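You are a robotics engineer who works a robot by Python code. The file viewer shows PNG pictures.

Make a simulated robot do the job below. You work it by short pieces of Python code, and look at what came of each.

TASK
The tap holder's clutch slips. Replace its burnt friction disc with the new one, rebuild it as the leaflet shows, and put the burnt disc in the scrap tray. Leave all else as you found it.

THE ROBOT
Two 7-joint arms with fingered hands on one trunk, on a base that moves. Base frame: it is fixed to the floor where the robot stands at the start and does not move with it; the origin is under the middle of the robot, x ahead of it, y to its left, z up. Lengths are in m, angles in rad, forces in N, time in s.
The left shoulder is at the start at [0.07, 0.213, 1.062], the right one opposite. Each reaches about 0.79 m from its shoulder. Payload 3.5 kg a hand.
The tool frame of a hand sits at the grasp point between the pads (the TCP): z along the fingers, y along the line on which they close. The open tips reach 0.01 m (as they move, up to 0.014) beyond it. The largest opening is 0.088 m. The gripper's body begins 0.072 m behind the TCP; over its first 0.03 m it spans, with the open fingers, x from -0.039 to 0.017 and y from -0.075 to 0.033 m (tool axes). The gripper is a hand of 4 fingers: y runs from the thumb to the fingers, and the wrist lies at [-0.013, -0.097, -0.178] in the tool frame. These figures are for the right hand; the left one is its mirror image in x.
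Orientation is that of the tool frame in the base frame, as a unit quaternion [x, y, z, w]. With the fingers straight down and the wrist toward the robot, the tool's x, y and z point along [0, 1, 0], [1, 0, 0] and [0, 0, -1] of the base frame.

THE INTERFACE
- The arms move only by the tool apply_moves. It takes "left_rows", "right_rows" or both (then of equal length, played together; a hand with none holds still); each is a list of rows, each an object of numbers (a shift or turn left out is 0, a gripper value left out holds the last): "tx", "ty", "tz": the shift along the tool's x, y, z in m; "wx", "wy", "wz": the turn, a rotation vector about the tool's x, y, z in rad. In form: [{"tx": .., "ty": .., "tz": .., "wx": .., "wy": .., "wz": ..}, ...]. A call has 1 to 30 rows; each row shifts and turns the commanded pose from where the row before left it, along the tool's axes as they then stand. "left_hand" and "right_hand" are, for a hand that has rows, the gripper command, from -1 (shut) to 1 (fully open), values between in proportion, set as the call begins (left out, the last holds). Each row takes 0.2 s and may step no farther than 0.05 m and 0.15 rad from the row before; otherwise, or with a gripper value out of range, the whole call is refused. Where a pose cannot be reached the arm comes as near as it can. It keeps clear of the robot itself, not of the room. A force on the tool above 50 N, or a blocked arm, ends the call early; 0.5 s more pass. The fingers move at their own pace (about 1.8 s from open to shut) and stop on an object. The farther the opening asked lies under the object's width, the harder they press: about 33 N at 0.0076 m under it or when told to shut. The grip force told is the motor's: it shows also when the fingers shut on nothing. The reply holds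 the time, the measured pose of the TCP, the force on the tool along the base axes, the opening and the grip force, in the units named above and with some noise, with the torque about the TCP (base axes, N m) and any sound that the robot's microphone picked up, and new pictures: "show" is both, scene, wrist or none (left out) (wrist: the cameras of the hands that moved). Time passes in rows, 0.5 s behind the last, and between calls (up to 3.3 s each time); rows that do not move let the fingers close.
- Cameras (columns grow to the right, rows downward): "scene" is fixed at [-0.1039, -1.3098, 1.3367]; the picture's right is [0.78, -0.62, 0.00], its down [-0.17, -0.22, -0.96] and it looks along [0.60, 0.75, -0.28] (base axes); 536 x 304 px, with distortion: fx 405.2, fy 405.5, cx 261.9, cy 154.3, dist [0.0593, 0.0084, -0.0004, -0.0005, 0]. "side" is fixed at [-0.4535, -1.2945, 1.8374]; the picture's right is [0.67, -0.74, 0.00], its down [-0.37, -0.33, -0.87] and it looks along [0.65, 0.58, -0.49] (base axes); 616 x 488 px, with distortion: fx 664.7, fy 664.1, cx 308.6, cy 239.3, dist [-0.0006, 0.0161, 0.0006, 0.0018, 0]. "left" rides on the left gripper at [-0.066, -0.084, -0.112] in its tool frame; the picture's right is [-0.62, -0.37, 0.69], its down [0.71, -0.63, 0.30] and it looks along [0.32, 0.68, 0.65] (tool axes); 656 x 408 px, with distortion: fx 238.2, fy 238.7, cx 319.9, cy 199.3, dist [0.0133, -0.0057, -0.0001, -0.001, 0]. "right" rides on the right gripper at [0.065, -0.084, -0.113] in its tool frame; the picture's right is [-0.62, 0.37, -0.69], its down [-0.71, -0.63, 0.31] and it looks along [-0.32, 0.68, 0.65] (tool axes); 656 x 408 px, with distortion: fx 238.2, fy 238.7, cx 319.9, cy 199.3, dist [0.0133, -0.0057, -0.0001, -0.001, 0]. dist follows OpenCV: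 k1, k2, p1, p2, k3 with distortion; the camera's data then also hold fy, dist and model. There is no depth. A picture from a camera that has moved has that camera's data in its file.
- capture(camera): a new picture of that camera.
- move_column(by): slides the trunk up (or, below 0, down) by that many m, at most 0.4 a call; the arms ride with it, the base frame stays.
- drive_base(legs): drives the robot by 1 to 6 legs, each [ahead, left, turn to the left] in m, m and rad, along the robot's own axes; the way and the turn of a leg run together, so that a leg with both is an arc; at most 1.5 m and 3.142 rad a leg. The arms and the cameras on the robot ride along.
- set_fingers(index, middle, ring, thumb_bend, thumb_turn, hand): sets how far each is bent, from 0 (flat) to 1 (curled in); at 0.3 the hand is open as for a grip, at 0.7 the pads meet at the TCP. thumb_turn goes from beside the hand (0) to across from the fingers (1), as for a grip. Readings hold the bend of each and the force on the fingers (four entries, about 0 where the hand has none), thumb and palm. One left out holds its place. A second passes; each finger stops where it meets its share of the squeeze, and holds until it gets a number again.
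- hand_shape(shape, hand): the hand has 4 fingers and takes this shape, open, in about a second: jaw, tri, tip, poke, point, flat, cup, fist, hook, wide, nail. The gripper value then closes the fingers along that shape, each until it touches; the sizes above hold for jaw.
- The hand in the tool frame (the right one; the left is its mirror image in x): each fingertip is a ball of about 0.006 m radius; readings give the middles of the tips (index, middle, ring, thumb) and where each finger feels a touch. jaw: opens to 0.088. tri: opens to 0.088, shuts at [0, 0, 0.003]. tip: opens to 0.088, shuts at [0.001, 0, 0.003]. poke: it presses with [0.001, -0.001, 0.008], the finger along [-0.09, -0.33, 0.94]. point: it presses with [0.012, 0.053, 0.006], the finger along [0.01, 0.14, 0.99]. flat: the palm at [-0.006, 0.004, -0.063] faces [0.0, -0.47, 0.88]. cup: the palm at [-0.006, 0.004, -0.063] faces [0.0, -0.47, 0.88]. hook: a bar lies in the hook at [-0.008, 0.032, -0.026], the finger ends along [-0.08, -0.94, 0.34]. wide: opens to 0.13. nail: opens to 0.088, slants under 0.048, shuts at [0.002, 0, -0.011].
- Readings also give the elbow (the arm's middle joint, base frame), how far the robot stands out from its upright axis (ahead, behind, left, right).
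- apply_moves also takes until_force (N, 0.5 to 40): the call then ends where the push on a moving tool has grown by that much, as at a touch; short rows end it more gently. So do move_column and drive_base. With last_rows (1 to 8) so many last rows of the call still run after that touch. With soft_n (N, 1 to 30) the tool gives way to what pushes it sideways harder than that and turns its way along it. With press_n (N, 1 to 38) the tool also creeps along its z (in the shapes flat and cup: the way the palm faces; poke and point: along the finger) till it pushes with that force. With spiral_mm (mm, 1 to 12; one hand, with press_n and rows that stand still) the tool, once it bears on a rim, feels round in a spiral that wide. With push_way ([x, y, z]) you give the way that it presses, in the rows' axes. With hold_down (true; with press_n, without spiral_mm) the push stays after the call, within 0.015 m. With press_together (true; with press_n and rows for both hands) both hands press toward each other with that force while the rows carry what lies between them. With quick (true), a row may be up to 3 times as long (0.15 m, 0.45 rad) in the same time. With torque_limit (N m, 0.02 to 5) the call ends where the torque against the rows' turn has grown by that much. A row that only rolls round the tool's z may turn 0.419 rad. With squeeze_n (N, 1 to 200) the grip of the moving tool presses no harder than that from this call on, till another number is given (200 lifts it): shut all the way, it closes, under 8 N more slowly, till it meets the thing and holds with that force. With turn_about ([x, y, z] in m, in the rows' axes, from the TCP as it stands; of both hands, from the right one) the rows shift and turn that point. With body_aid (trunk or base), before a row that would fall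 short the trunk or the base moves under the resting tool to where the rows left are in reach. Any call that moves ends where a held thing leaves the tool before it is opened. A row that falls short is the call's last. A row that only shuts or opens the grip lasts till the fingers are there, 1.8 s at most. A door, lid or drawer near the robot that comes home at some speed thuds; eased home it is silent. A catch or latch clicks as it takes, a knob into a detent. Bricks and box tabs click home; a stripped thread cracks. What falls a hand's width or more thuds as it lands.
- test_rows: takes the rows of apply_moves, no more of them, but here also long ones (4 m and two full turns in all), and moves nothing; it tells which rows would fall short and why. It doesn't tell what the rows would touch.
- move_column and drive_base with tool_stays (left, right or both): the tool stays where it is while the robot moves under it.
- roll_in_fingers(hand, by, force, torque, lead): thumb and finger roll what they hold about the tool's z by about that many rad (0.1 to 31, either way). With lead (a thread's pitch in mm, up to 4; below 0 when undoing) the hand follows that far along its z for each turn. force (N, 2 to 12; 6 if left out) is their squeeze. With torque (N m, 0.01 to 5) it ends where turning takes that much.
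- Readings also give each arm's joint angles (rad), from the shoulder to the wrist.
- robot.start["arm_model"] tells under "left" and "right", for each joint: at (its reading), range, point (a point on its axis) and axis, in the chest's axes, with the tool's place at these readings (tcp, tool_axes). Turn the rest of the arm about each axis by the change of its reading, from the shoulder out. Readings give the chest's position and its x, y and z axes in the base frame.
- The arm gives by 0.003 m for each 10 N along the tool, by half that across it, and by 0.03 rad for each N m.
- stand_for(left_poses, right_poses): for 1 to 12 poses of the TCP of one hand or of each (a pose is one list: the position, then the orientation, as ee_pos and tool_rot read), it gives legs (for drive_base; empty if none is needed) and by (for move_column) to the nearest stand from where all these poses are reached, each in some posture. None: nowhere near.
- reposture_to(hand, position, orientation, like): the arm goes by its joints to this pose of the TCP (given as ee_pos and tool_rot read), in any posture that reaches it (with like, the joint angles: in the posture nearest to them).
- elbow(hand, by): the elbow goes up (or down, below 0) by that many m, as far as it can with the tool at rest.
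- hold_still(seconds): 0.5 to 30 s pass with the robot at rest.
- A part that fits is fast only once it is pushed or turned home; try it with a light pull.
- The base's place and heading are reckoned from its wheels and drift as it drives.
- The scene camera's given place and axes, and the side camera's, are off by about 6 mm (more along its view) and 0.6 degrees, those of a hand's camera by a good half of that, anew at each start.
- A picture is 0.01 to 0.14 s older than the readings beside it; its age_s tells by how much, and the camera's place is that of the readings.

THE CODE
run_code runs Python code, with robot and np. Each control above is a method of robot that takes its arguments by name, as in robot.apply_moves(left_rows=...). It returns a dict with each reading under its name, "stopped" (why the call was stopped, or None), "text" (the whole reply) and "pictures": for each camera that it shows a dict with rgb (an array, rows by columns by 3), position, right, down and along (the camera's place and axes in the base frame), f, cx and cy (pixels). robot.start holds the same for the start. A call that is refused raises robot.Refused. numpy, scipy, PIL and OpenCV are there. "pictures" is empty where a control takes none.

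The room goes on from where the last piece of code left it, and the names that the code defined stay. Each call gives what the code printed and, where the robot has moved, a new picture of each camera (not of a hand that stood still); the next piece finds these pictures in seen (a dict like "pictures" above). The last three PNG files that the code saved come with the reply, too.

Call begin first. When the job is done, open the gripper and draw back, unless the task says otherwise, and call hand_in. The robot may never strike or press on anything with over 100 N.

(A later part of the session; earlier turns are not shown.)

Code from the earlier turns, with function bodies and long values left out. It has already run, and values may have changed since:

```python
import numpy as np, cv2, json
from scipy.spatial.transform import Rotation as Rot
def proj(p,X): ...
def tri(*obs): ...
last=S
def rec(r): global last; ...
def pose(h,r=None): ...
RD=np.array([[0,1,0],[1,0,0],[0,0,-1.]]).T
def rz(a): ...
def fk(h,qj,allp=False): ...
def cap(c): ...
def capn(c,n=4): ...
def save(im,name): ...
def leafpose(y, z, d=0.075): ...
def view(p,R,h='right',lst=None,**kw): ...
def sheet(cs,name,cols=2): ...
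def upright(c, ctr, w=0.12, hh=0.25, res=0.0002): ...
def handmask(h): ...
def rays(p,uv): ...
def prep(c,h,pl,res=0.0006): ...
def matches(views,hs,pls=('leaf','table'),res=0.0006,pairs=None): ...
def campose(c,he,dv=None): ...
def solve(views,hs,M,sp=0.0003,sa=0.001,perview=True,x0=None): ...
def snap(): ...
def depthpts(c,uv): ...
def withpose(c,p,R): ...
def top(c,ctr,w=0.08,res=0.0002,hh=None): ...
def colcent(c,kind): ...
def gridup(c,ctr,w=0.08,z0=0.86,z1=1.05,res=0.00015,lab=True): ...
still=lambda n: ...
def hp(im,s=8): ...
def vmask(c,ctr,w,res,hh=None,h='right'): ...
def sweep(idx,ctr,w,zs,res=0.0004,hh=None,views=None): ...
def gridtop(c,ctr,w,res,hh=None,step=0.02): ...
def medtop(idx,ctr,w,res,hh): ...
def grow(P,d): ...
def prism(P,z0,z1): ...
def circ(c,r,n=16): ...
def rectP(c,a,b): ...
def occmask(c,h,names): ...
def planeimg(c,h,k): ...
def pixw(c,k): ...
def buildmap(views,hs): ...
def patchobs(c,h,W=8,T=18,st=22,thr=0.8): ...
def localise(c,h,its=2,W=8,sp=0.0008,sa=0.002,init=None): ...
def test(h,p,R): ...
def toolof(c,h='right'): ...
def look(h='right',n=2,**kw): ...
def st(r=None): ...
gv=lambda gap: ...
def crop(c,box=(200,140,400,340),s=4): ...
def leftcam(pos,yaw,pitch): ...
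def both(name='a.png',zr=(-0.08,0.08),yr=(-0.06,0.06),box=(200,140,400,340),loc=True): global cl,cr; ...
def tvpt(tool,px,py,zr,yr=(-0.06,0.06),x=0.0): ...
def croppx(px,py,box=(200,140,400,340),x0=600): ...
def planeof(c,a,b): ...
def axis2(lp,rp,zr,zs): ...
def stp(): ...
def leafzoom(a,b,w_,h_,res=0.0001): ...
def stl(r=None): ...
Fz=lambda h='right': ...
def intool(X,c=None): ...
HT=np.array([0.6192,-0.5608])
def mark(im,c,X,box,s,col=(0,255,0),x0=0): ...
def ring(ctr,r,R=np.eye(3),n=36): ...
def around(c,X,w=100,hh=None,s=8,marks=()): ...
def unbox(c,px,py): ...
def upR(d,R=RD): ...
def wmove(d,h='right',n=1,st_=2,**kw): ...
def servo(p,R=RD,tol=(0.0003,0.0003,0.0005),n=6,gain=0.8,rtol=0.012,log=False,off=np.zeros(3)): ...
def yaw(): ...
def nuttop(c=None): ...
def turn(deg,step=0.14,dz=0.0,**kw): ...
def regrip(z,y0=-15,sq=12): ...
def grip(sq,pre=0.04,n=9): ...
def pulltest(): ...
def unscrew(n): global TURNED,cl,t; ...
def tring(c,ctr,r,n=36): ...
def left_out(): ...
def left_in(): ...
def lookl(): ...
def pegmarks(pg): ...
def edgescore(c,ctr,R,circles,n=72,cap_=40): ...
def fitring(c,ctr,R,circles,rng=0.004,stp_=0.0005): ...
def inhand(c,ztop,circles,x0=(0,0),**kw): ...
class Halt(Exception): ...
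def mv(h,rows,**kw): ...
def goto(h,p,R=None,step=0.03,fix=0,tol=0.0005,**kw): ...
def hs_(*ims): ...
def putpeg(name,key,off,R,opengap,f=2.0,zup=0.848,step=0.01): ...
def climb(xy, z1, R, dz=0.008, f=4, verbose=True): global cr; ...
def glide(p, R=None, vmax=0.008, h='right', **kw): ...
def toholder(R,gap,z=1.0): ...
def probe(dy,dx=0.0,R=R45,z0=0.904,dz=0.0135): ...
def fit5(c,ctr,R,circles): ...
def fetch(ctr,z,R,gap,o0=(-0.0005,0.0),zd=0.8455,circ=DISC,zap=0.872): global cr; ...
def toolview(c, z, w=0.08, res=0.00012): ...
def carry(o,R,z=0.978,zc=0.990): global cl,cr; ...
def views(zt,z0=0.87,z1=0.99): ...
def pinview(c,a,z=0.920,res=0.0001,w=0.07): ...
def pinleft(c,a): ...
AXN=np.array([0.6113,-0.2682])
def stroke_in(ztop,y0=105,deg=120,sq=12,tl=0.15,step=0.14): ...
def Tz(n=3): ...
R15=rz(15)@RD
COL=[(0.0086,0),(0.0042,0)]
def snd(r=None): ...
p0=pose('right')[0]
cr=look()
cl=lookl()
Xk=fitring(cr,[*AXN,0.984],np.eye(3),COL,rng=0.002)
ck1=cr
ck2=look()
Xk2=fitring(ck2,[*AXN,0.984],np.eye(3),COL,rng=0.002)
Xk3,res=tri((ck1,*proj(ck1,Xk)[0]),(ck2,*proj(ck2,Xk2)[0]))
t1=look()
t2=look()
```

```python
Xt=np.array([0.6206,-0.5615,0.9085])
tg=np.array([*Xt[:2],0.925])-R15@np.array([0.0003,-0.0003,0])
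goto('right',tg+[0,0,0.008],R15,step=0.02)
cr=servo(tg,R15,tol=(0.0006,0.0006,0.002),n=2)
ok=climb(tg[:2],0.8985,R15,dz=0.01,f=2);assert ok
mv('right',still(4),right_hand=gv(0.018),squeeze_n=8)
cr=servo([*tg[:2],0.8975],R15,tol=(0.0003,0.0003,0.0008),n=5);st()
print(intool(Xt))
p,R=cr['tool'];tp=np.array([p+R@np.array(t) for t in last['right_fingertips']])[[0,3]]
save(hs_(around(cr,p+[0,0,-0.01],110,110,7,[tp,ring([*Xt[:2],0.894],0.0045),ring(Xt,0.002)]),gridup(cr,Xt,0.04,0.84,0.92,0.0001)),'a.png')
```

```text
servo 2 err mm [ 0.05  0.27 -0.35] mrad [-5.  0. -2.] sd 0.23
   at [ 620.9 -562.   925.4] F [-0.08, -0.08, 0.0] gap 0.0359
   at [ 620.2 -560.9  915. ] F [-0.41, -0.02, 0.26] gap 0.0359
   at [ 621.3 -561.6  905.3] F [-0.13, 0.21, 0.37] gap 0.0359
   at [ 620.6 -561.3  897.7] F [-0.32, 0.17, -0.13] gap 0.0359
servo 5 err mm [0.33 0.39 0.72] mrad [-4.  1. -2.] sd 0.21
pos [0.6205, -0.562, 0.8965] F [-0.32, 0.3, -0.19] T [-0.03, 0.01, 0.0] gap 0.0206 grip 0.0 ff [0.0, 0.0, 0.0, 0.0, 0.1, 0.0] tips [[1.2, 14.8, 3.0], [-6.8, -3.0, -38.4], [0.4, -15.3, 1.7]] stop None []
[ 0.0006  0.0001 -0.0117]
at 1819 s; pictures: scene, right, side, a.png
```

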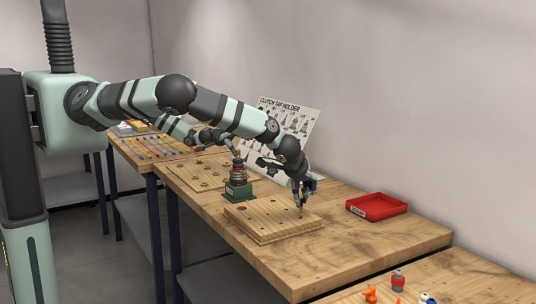

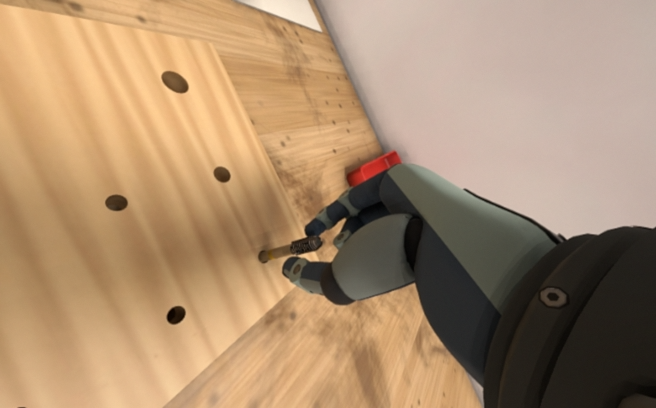

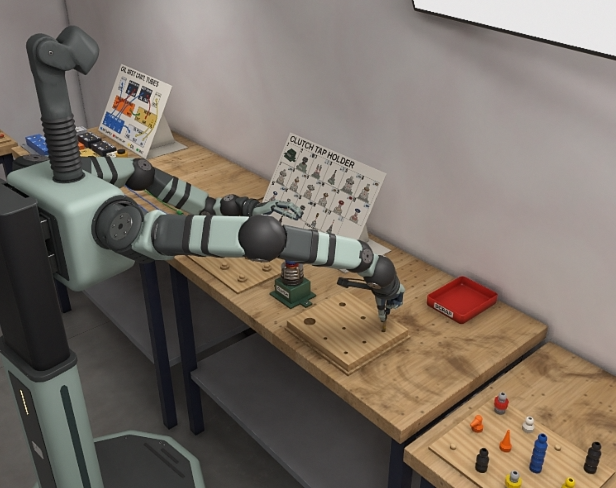

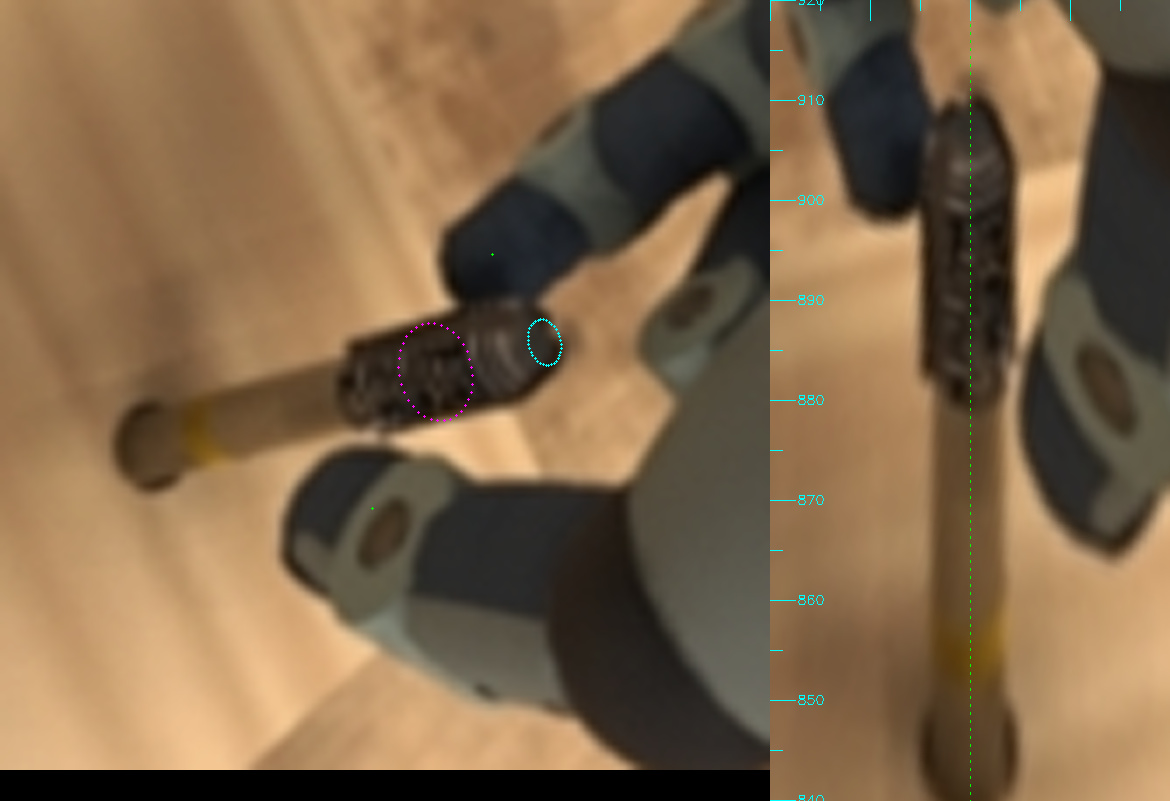

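```python
mv('right',still(7),right_hand=-1,squeeze_n=8);st()
cr=look();im1=around(cr,cr['tool'][0]+[0,0,-0.02],120,110,6)
xy=cr['tool'][0][:2].copy()
ok=climb(xy,0.925,R15,dz=0.01,f=4);st()
cr=look();p,R=cr['tool']
save(hs_(im1,around(cr,p+[0,0,-0.02],120,110,6,[ring(p+R@[0.0006,0,0.068],0.0035),ring(p+R@[0.0006,0,-0.0117],0.002)])),'a.png')
```

```text
pos [0.6205, -0.5619, 0.8964] F [-0.02, -0.06, 0.07] T [0.01, 0.02, 0.01] gap 0.0088 grip 7.9 ff [6.1, 0.0, 0.0, 0.1, 6.0, 0.1] tips [[1.0, 8.5, 2.2], [-7.1, -2.7, -46.9], [-0.4, -9.7, 1.9]] stop None [('right_touch', [[0.0013, 0.0047, 0.0031], None, None, [0.0013, -0.0027, 0.0023]])]
   at [ 620.6 -562.   896.7] F [-0.02, -0.06, 0.07] gap 0.0088
   at [ 620.2 -562.   908.1] F [-0.05, 0.06, -0.25] gap 0.008
   at [ 621.1 -562.2  917.7] F [-0.19, 0.2, -0.12] gap 0.008
   at [ 620.3 -562.4  923.3] F [-0.01, 0.77, -0.2] gap 0.008
   at [ 620.4 -561.2  925.2] F [0.01, -0.09, -0.52] gap 0.008
pos [0.6197, -0.561, 0.9259] F [0.01, -0.09, -0.52] T [0.0, -0.01, 0.0] gap 0.008 grip 8.1 ff [6.5, 0.0, 0.0, 0.0, 6.5, 0.0] tips [[1.0, 8.5, 2.2], [-6.8, -2.8, -49.0], [1.7, -7.7, 2.1]] stop None [('right_touch', [[0.0006, 0.0052, 0.003], None, None, [0.0006, -0.0041, 0.0024]])]
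at 1828 s; pictures: scene, right, side, a.png
```

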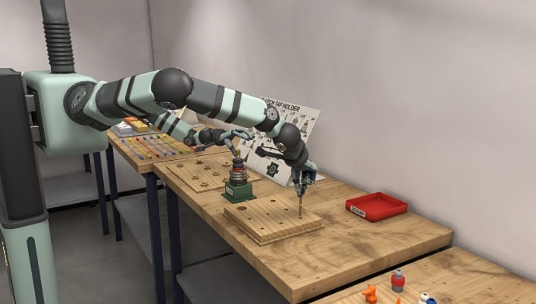

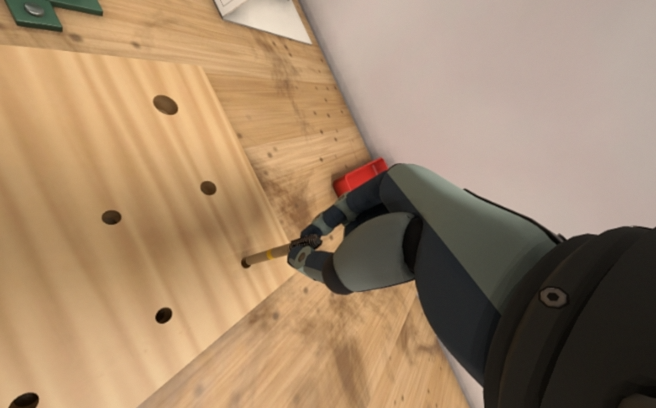

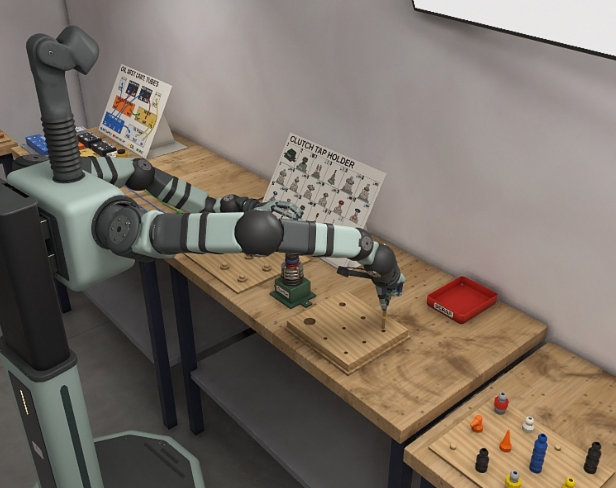

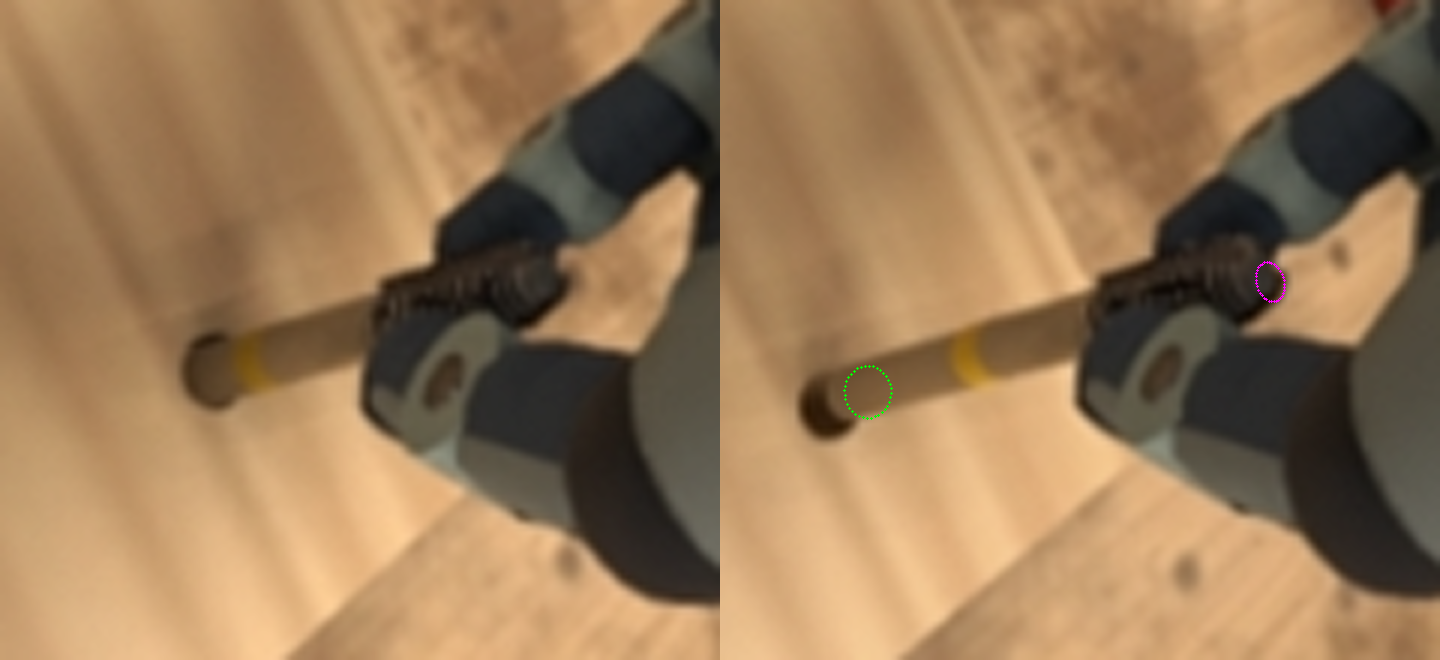

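```python
p0=pose('right')[0]
glide([p0[0],p0[1],1.078],None,vmax=0.012)
RP=rz(30)@RD;AXK=np.array([0.6111,-0.2678])
glide([*AXK,1.078],RP,vmax=0.013)
glide([*AXK,1.066],RP,vmax=0.003,until_force=1.5)
cr=look();cl=lookl();st();print(cr['tool'][0],cr['inf'],cl['inf'],cr['position'],cl['position'])
save(hs_(gridup(cr,AXK,0.04,0.965,1.085,0.00013),gridup(cl,AXK,0.04,0.965,1.085,0.00013)),'a.png')
```

```text
pos [0.6119, -0.2666, 1.066] F [0.35, -0.01, 0.02] T [0.0, -0.01, -0.02] gap 0.0077 grip 3.8 ff [3.2, 0.0, 0.1, 0.0, 3.1, 0.1] tips [[1.0, 8.5, 2.2], [-7.0, -2.8, -46.6], [0.2, -9.2, 2.4]] stop None [('right_touch', [[0.0017, 0.0056, 0.0029], None, None, [0.0007, -0.0035, 0.0021]])]
[ 0.6119 -0.2683  1.0654] {'n': 1049, 'sd': 0.27, 'rms': 0.107, 'd': array([ 0.2,  0.9, -0.7, -1.5, -1.4,  1.5])} {'n': 224, 'sd': 0.25, 'rms': 0.055, 'd': array([-0. , -0.4,  1.3,  0.8,  0.3,  0.7])} [ 0.5068 -0.2526  1.1797] [ 0.6123 -0.0418  0.9404]
at 1840 s; pictures: scene, right, side, a.png
```

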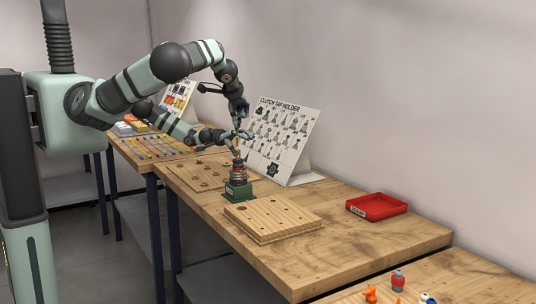

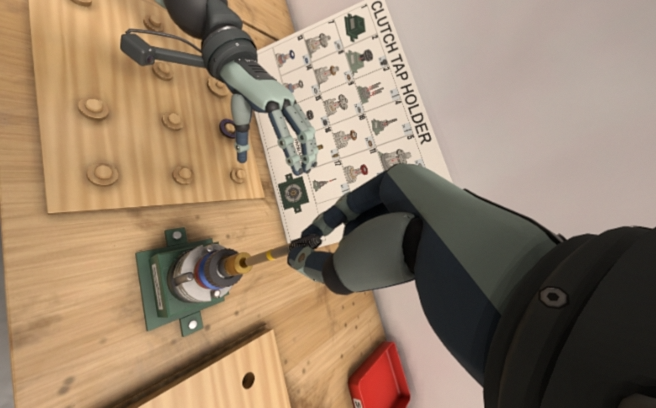

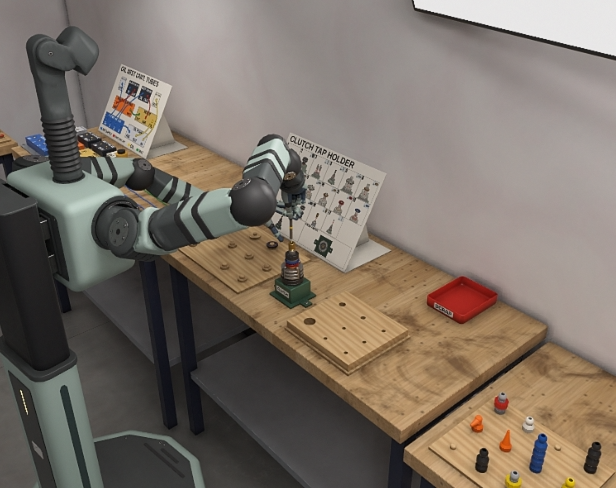

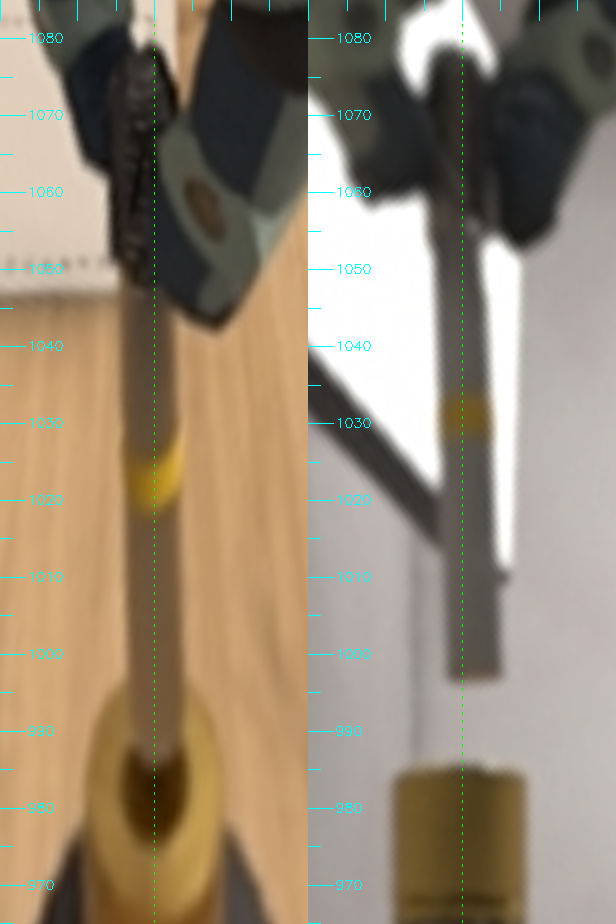

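```python
mv('right',still(3),right_hand=-1,squeeze_n=10);st()
p,R=cr['tool']
E=np.array([AXK[0]+0.0003-0.0018,AXK[1],0.997]);oE=R.T@(E-p);print(oE)
d=np.array([0.037,0.0165,1]);d/=np.linalg.norm(d);ax=np.cross(d,[0,0,1.]);RT=Rot.from_rotvec(ax).as_matrix()@R
AXK=np.array([0.6113,-0.2678])
tg=np.array([*AXK,0.9895])-RT@oE
glide(tg+[0,0,0.002],RT,vmax=0.002,until_force=1.5)
cr=servo(tg,RT,tol=(0.0003,0.0003,0.001),n=4,rtol=0.006,off=oE);cl=lookl();st()
save(hs_(gridup(cr,AXK,0.04,0.965,1.075,0.00012),gridup(cl,AXK,0.04,0.965,1.075,0.00012)),'a.png')
```

```text
pos [0.6119, -0.2667, 1.0661] F [0.06, -0.08, -0.01] T [0.0, 0.02, 0.03] gap 0.0078 grip 4.8 ff [3.8, 0.0, 0.1, 0.0, 4.0, 0.0] tips [[1.0, 8.5, 2.2], [-7.0, -2.8, -46.6], [1.5, -7.6, 1.7]] stop None [('right_touch', [[0.0019, 0.0048, 0.0036], None, None, [0.0018, -0.0042, 0.0022]])]
[ 0.0016 -0.0016  0.0684]
servo 4 err mm [ 0.08  0.31 -0.12] mrad [-1. -3. -1.] sd 0.27
pos [0.6115, -0.2685, 1.0577] F [-0.2, -0.49, -0.42] T [0.03, -0.01, 0.01] gap 0.0089 grip 4.3 ff [3.4, 0.0, 0.0, 0.0, 3.6, 0.1] tips [[1.0, 8.5, 2.2], [-7.0, -2.8, -46.6], [0.0, -7.6, 1.9]] stop None [('right_touch', [[0.0023, 0.0044, 0.0028], None, None, [0.0011, -0.0044, 0.0019]])]
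at 1845 s; pictures: scene, right, side, a.png
```

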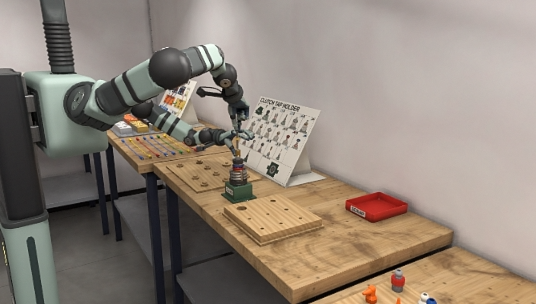

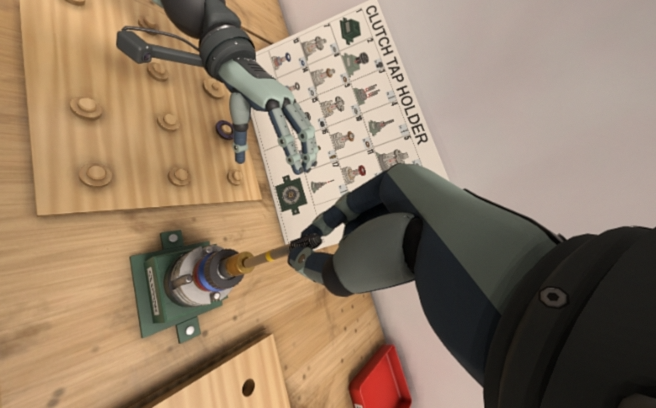

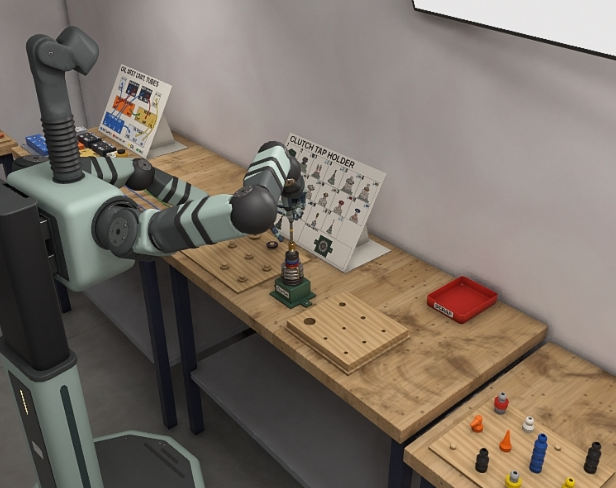

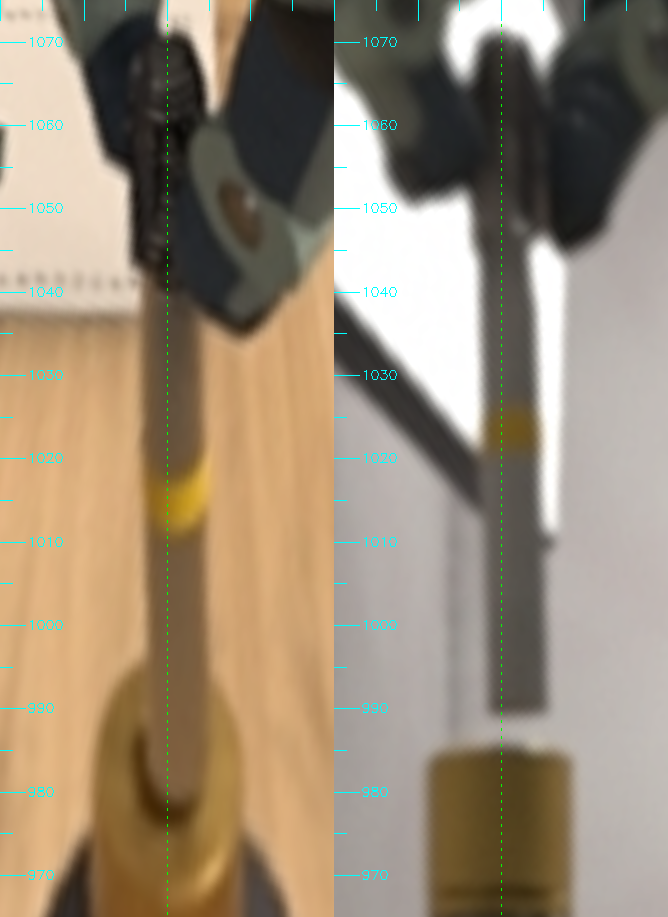

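```python
tg=cr['tool'][0]+[0.0022,0.0011,-0.002];RT=cr['tool'][1]
cr=servo(tg,RT,tol=(0.0003,0.0003,0.001),n=4,rtol=0.012,gain=0.9);cl=lookl();st()
save(hs_(gridup(cr,AXK,0.03,0.968,1.03,0.00008),gridup(cl,AXK,0.03,0.968,1.03,0.00008)),'a.png')
```

```text
servo 2 err mm [-0.07  0.14 -0.76] mrad [-0. -0. -0.] sd 0.27
pos [0.6138, -0.2684, 1.0561] F [-0.39, -0.19, -0.1] T [0.0, -0.02, 0.0] gap 0.0089 grip 4.6 ff [3.4, 0.0, 0.1, 0.2, 3.5, 0.0] tips [[1.0, 8.5, 2.2], [-7.0, -2.8, -46.6], [0.0, -7.6, 1.9]] stop None [('right_touch', [[0.0021, 0.0052, 0.0022], None, None, [0.0009, -0.0038, 0.0013]])]
at 1847 s; pictures: scene, side, a.png
```

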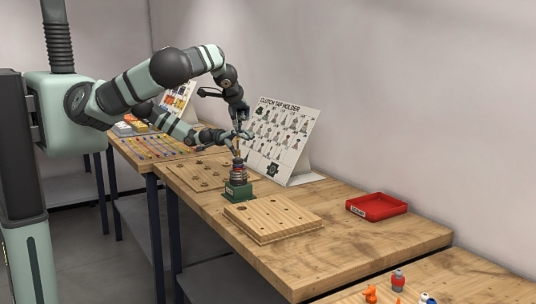

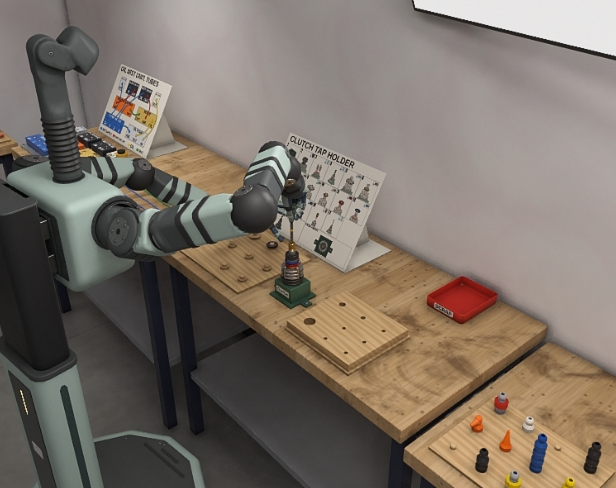

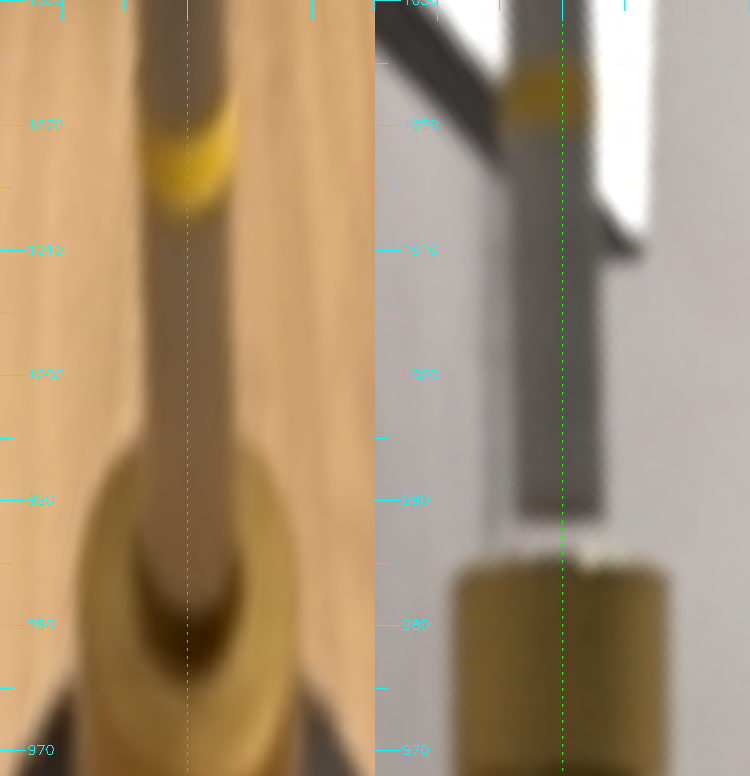

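```python
xy=cr['tool'][0][:2]+[0,0.0002];z0=cr['tool'][0][2]
ok=climb(xy,z0-0.010,RT,dz=0.003,f=1.5)
cl=lookl();st()
save(hs_(gridup(cr,AXK,0.04,0.965,1.075,0.00013),gridup(cl,AXK,0.04,0.965,1.075,0.00013)),'a.png')
```

```text
at [ 613.4 -268.9 1056.8] F [-0.39, -0.19, -0.1] gap 0.0089
   at [ 613.4 -267.7 1054.3] F [-0.27, 0.03, -0.12] gap 0.0089
   at [ 612.4 -269.5 1050.8] F [0.1, -0.05, -0.08] gap 0.0089
   at [ 613.5 -268.6 1047.9] F [-0.34, 0.09, 0.16] gap 0.0091
   at [ 613.7 -268.8 1047. ] F [0.04, 0.1, 1.17] gap 0.0092
pos [0.6141, -0.268, 1.0478] F [0.04, 0.1, 1.17] T [-0.01, 0.0, -0.02] gap 0.0092 grip 4.8 ff [3.7, 0.0, 0.0, 0.0, 3.8, 0.1] tips [[1.0, 8.5, 2.2], [-7.0, -2.8, -46.6], [0.0, -7.6, 1.9]] stop None [('right_touch', [[0.0015, 0.0051, 0.0029], None, None, [0.0014, -0.0041, 0.0019]])]
at 1852 s; pictures: scene, right, side, a.png
```

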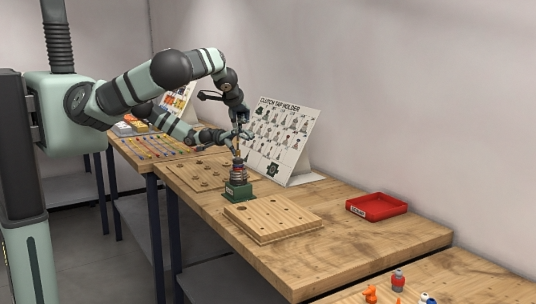

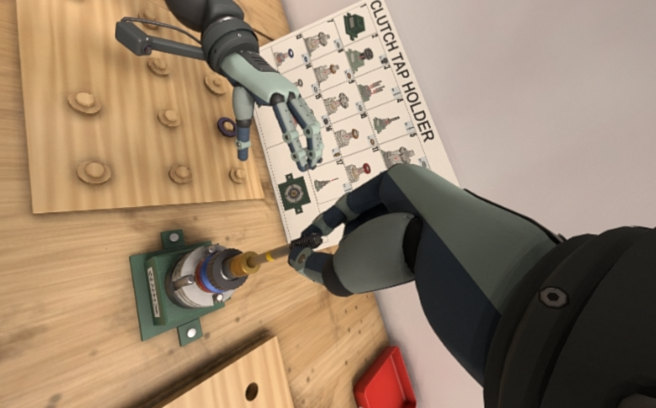

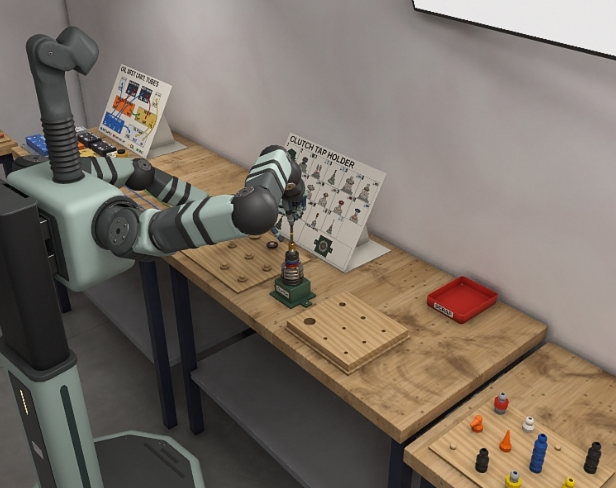

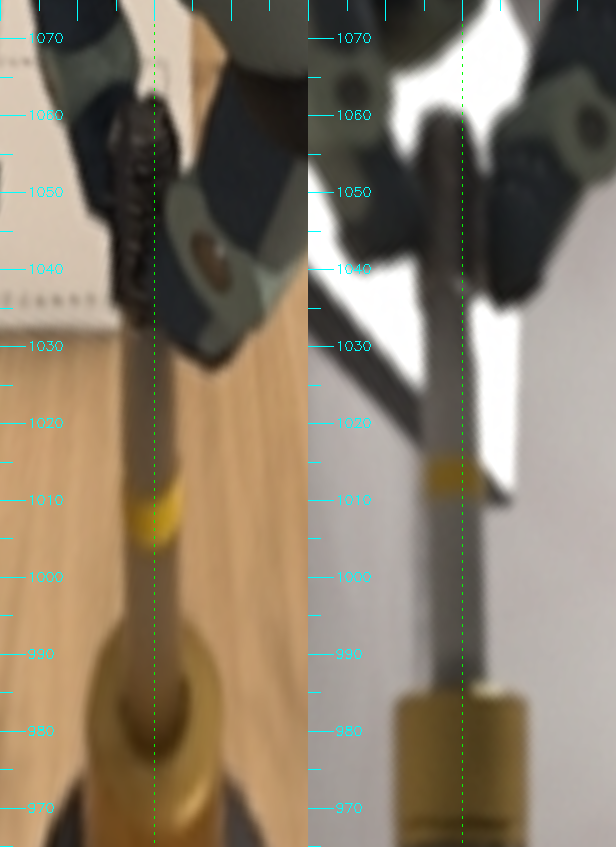

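```python
tg=cr['tool'][0]+[-0.0018,-0.0008,0]
cr=servo(tg,RT,tol=(0.0004,0.0004,0.002),n=3,rtol=0.02);st()
xy=tg[:2]
for k in range(10):
    e=(xy-cr['tool'][0][:2])*0.6
    r=wmove([*e,-0.002],n=3,st_=3,until_force=4);cr=look()
    print(k,(cr['tool'][0]*1e3).round(1),last.get('right_mean force'),last['right_finger forces'],last['right_touch'][0],snd(r),bool(r['stopped']))
    if r['stopped'] or Fz()>4 or snd(r): break
cl=lookl();st()
save(hs_(gridup(cr,AXK,0.04,0.965,1.075,0.00013),gridup(cl,AXK,0.04,0.965,1.075,0.00013)),'a.png')
```

```text
servo 3 err mm [ 0.23  0.19 -0.03] mrad [ 1.  0. -0.] sd 0.26
pos [0.6112, -0.2707, 1.0471] F [-0.06, 0.12, 1.09] T [-0.02, -0.01, 0.01] gap 0.0075 grip 4.5 ff [3.9, 0.0, 0.0, 0.0, 4.0, 0.0] tips [[0.7, 7.2, 2.9], [-7.0, -2.8, -46.6], [0.0, -7.6, 1.9]] stop None [('right_touch', [[0.0014, 0.0042, 0.0032], None, None, [0.001, -0.005, 0.0019]])]
0 [ 612.4 -269.9 1045.1] [0.32, -0.02, 3.11] [8.8, 0.1, 0.0, 0.0, 9.2, 0.1] [0.002, 0.0035, 0.0023] [] False
1 [ 612.2 -270.1 1041.9] [0.17, -0.06, 2.32] [8.8, 0.0, 0.1, 0.0, 9.1, 0.0] [0.0024, 0.0056, 0.0029] [] False
2 [ 611.5 -269.5 1041.2] [-0.05, -0.02, 3.11] [8.7, 0.0, 0.0, 0.1, 9.2, 0.0] [0.0014, 0.0046, 0.0028] [] False
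3 [ 610.6 -269.8 1040.3] [0.39, -0.4, 4.4] [9.0, 0.0, 0.1, 0.0, 9.3, 0.0] [0.0028, 0.0052, 0.0029] [] False
pos [0.6107, -0.2697, 1.0405] F [0.39, -0.4, 4.4] T [0.02, -0.02, -0.03] gap 0.006 grip 10.3 ff [9.0, 0.0, 0.1, 0.0, 9.3, 0.0] tips [[0.7, 7.2, 2.9], [-7.1, -2.3, -49.7], [0.4, -8.3, 2.3]] stop None [('right_touch', [[0.0028, 0.0052, 0.0029], None, None, [0.0009, -0.0037, 0.003]])]
at 1860 s; pictures: scene, right, side, a.png
```

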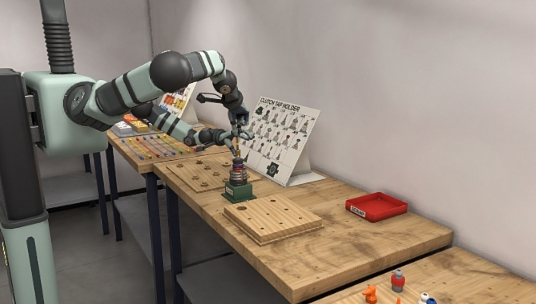

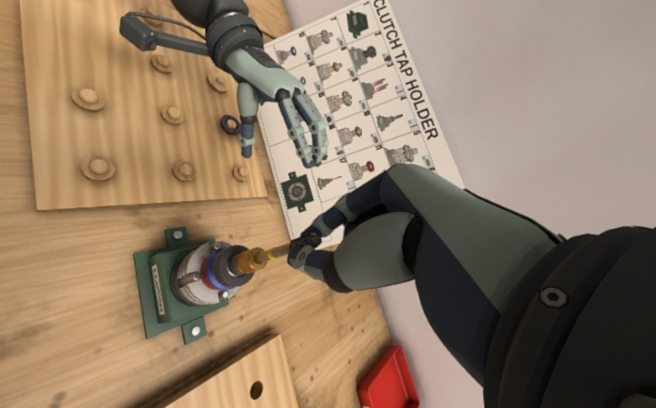

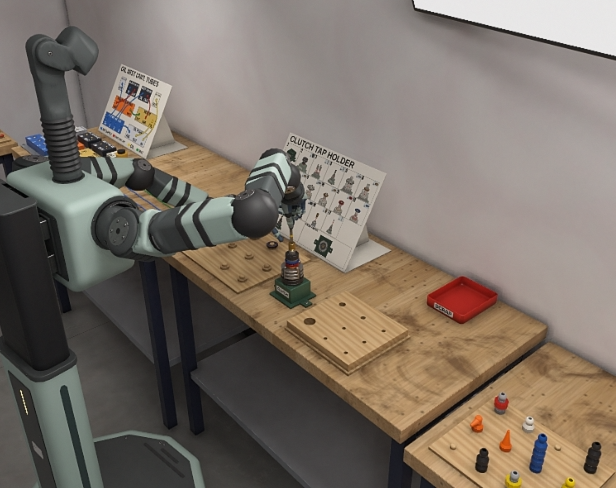

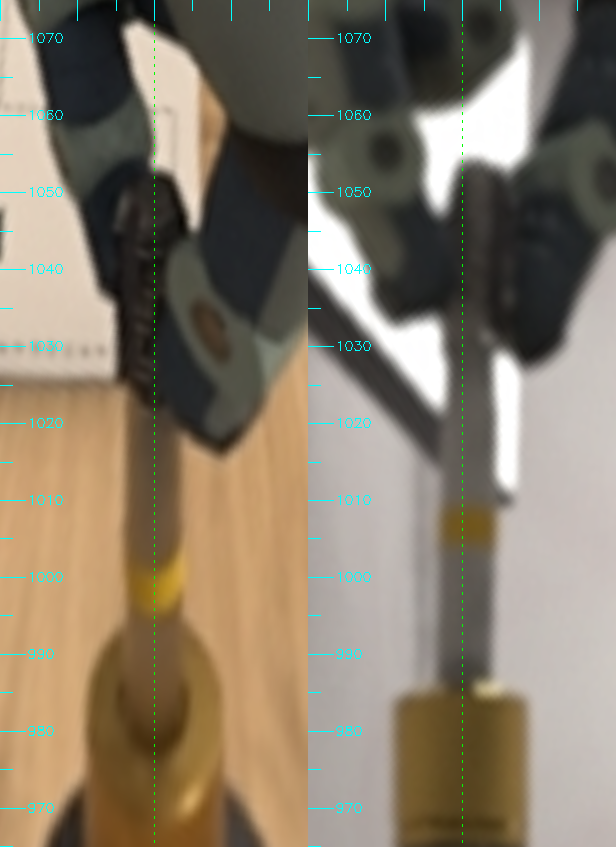

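```python
mv('right',still(3),right_hand=-1,squeeze_n=16);st()
xy=np.array([0.6122,-0.2698])
for k in range(12):
    e=(xy-cr['tool'][0][:2])*0.5
    r=wmove([*e,-0.002],n=3,st_=3,until_force=5);cr=look()
    print(k,(cr['tool'][0]*1e3).round(1),last.get('right_mean force'),last['right_finger forces'],last.get('right_touch',[0])[0],snd(r),bool(r['stopped']))
    if r['stopped'] or Fz()>12 or snd(r) or cr['tool'][0][2]<1.031: break
cl=lookl();st()
save(hs_(gridup(cr,AXK,0.04,0.965,1.075,0.00013),gridup(cl,AXK,0.04,0.965,1.075,0.00013)),'a.png')
```

```text
pos [0.6108, -0.2697, 1.04] F [0.35, 0.12, 3.84] T [0.01, 0.0, 0.03] gap 0.006 grip 16.2 ff [14.6, 0.1, 0.0, 0.0, 14.6, 0.1] tips [[0.7, 7.2, 2.9], [-7.1, -2.3, -49.7], [-0.6, -7.3, 1.7]] stop None [('right_touch', [[0.0024, 0.0053, 0.0032], None, None, [0.0015, -0.0038, 0.002]])]
0 [ 612.6 -269.7 1039.2] [0.1, -0.09, 5.25] [14.4, 0.0, 0.0, 0.0, 15.0, 0.0] [0.0024, 0.0046, 0.0035] [] False
1 [ 612.9 -268.2 1038.1] [0.24, -0.64, 7.87] [14.7, 0.0, 0.1, 0.0, 15.5, 0.0] [0.0018, 0.0054, 0.0031] [] False
2 [ 613.5 -269.1 1036.9] [-0.25, -0.35, 10.19] [14.7, 0.0, 0.0, 0.0, 15.8, 0.0] [0.0025, 0.0051, 0.0029] [] False
HEARD snap
3 [ 611.9 -270.4 1033.7] [0.29, -0.29, 7.7] [15.1, 0.1, 0.0, 0.1, 15.1, 0.0] [0.0022, 0.0045, 0.0026] ['heard: snap'] False
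pos [0.6114, -0.2716, 1.0347] F [0.29, -0.29, 7.7] T [0.03, -0.02, 0.03] gap 0.006 grip 16.2 ff [15.1, 0.1, 0.0, 0.1, 15.1, 0.0] tips [[0.7, 7.2, 2.9], [-7.1, -2.3, -49.7], [-0.6, -7.3, 1.7]] stop None [('right_touch', [[0.0022, 0.0045, 0.0026], None, None, [0.001, -0.0036, 0.0014]]), ('heard', 'snap')]
at 1866 s; pictures: scene, right, side, a.png
```

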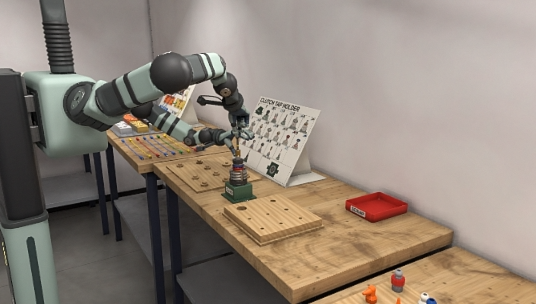

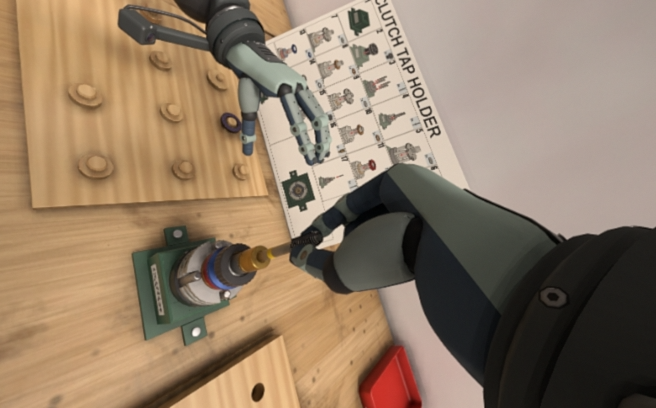

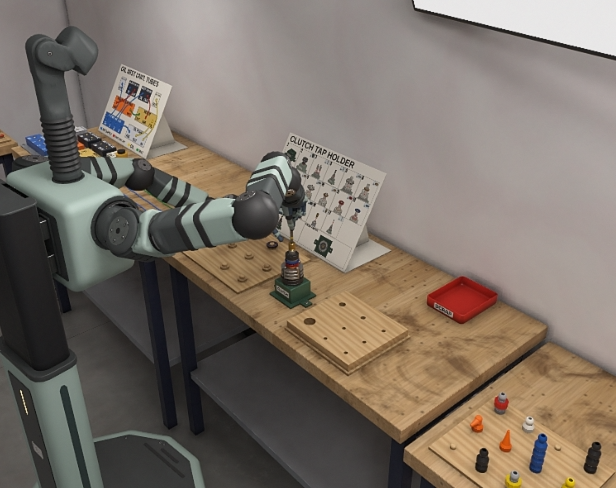

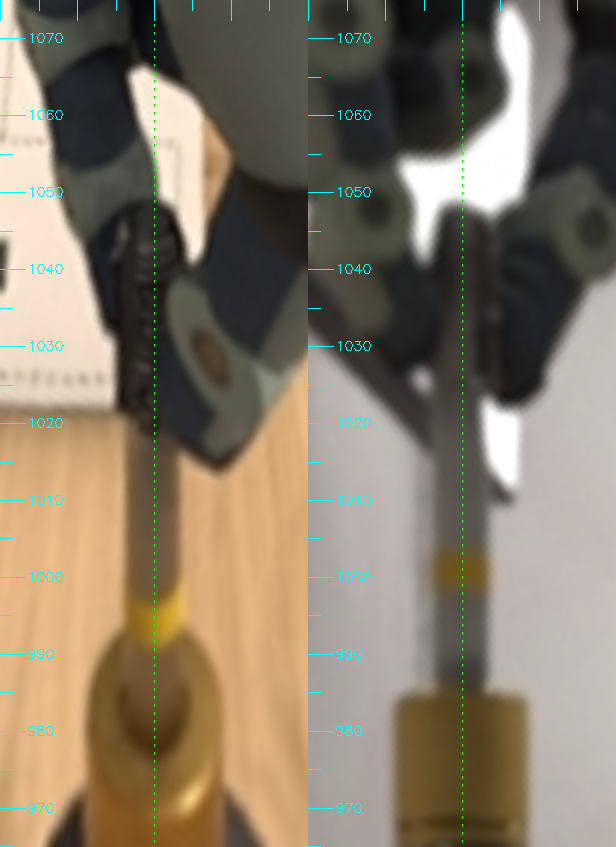

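```python
for k in range(5):
    e=(xy-cr['tool'][0][:2])*0.5
    r=wmove([*e,-0.0015],n=3,st_=3,until_force=5);cr=look()
    print(k,(cr['tool'][0]*1e3).round(1),last.get('right_mean force'),last['right_finger forces'],last.get('right_touch',[0])[0],snd(r),bool(r['stopped']))
    if r['stopped'] or Fz()>12.5: break
cl=lookl();st()
save(hs_(gridup(cr,AXK,0.04,0.965,1.075,0.00013),gridup(cl,AXK,0.04,0.965,1.075,0.00013)),'a.png')
```

```text
0 [ 612.2 -269.6 1033.2] [0.35, -0.41, 8.76] [14.6, 0.0, 0.0, 0.0, 15.0, 0.0] [0.0022, 0.0049, 0.0033] [] False
1 [ 612.2 -269.5 1032.9] [0.29, -0.43, 10.22] [14.8, 0.0, 0.0, 0.0, 15.1, 0.1] [0.0024, 0.005, 0.0032] [] False
2 [ 612.7 -269.6 1032.5] [0.3, -0.4, 12.8] [15.2, 0.0, 0.0, 0.0, 15.8, 0.0] [0.0022, 0.0047, 0.003] [] False
pos [0.6125, -0.2684, 1.0333] F [0.3, -0.4, 12.8] T [-0.01, 0.01, 0.01] gap 0.0055 grip 15.7 ff [15.2, 0.0, 0.0, 0.0, 15.8, 0.0] tips [[0.7, 7.2, 2.9], [-7.1, -2.3, -49.7], [-0.6, -7.3, 1.7]] stop None [('right_touch', [[0.0022, 0.0047, 0.003], None, None, [0.0003, -0.0037, 0.0017]])]
at 1870 s; pictures: scene, side, a.png
```

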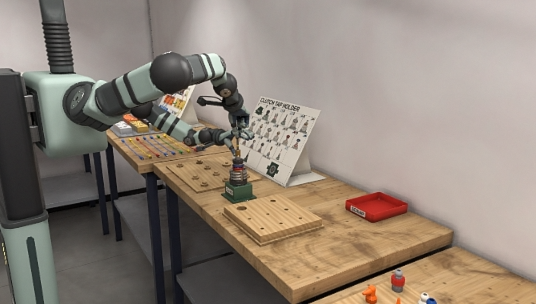

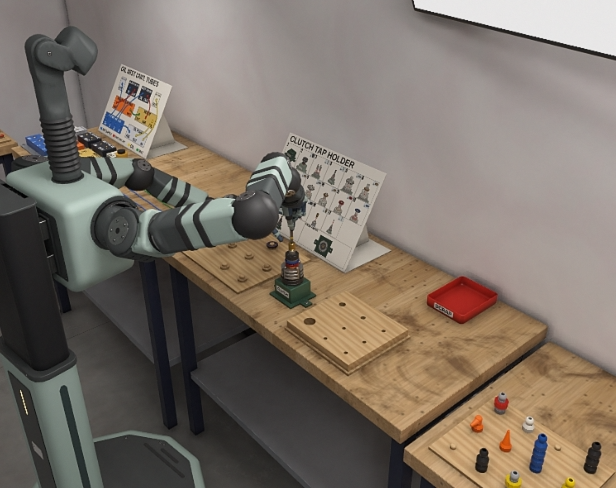

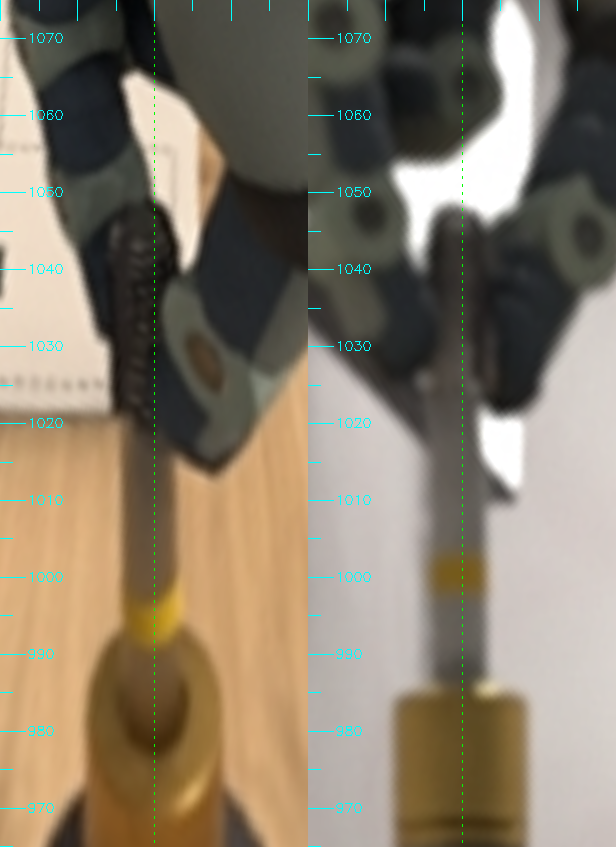

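```python
for k in range(14):
    r=wmove([0,0,0.0015 if Fz()>3 else 0.0008],n=2,st_=3)
    print(k,last['right_ee_pos'],last.get('right_mean force'),snd(r))
    if Fz()<-1.8 or last['right_ee_pos'][2]>1.038: break
for k in range(5):
    r=wmove([0,0,-0.001],n=2,st_=3);print('back',last['right_ee_pos'],last.get('right_mean force'),snd(r))
    if Fz()>0: break
mv('right',still(6),right_hand=gv(0.045));st()
p0=pose('right')[0];goto('right',[p0[0],p0[1],1.085],None,step=0.01,until_force=3)
cr=look();cl=lookl();print(nuttop(cl)[0])
save(hs_(gridup(cr,AXK,0.08,0.87,1.06,0.0002),gridup(cl,AXK,0.08,0.87,1.06,0.0002)),'a.png')
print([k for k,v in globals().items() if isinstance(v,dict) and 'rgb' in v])
```

```text
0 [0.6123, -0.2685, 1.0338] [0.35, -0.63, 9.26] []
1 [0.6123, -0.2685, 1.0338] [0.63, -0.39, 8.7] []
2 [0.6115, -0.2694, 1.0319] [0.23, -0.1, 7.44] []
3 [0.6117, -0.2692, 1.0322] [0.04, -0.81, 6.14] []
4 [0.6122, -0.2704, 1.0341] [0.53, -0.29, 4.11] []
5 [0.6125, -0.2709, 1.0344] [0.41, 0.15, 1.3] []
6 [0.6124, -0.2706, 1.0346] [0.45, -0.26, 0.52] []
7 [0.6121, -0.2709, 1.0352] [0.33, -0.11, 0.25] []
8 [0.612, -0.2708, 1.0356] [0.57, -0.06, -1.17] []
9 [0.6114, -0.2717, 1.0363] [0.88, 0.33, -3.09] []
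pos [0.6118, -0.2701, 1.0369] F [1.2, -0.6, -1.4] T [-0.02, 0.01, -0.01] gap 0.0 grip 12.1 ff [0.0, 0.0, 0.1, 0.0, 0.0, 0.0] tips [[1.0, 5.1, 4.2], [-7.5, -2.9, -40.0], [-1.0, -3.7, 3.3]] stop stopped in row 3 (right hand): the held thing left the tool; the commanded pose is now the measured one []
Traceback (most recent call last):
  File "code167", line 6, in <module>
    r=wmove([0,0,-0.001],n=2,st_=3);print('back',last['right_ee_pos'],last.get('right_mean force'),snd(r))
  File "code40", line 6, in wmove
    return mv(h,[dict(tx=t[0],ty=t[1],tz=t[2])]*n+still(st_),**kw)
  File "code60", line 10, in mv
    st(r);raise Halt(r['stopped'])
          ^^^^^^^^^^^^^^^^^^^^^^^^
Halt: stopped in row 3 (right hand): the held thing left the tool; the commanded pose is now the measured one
at 1882 s; pictures: scene, right, side
```

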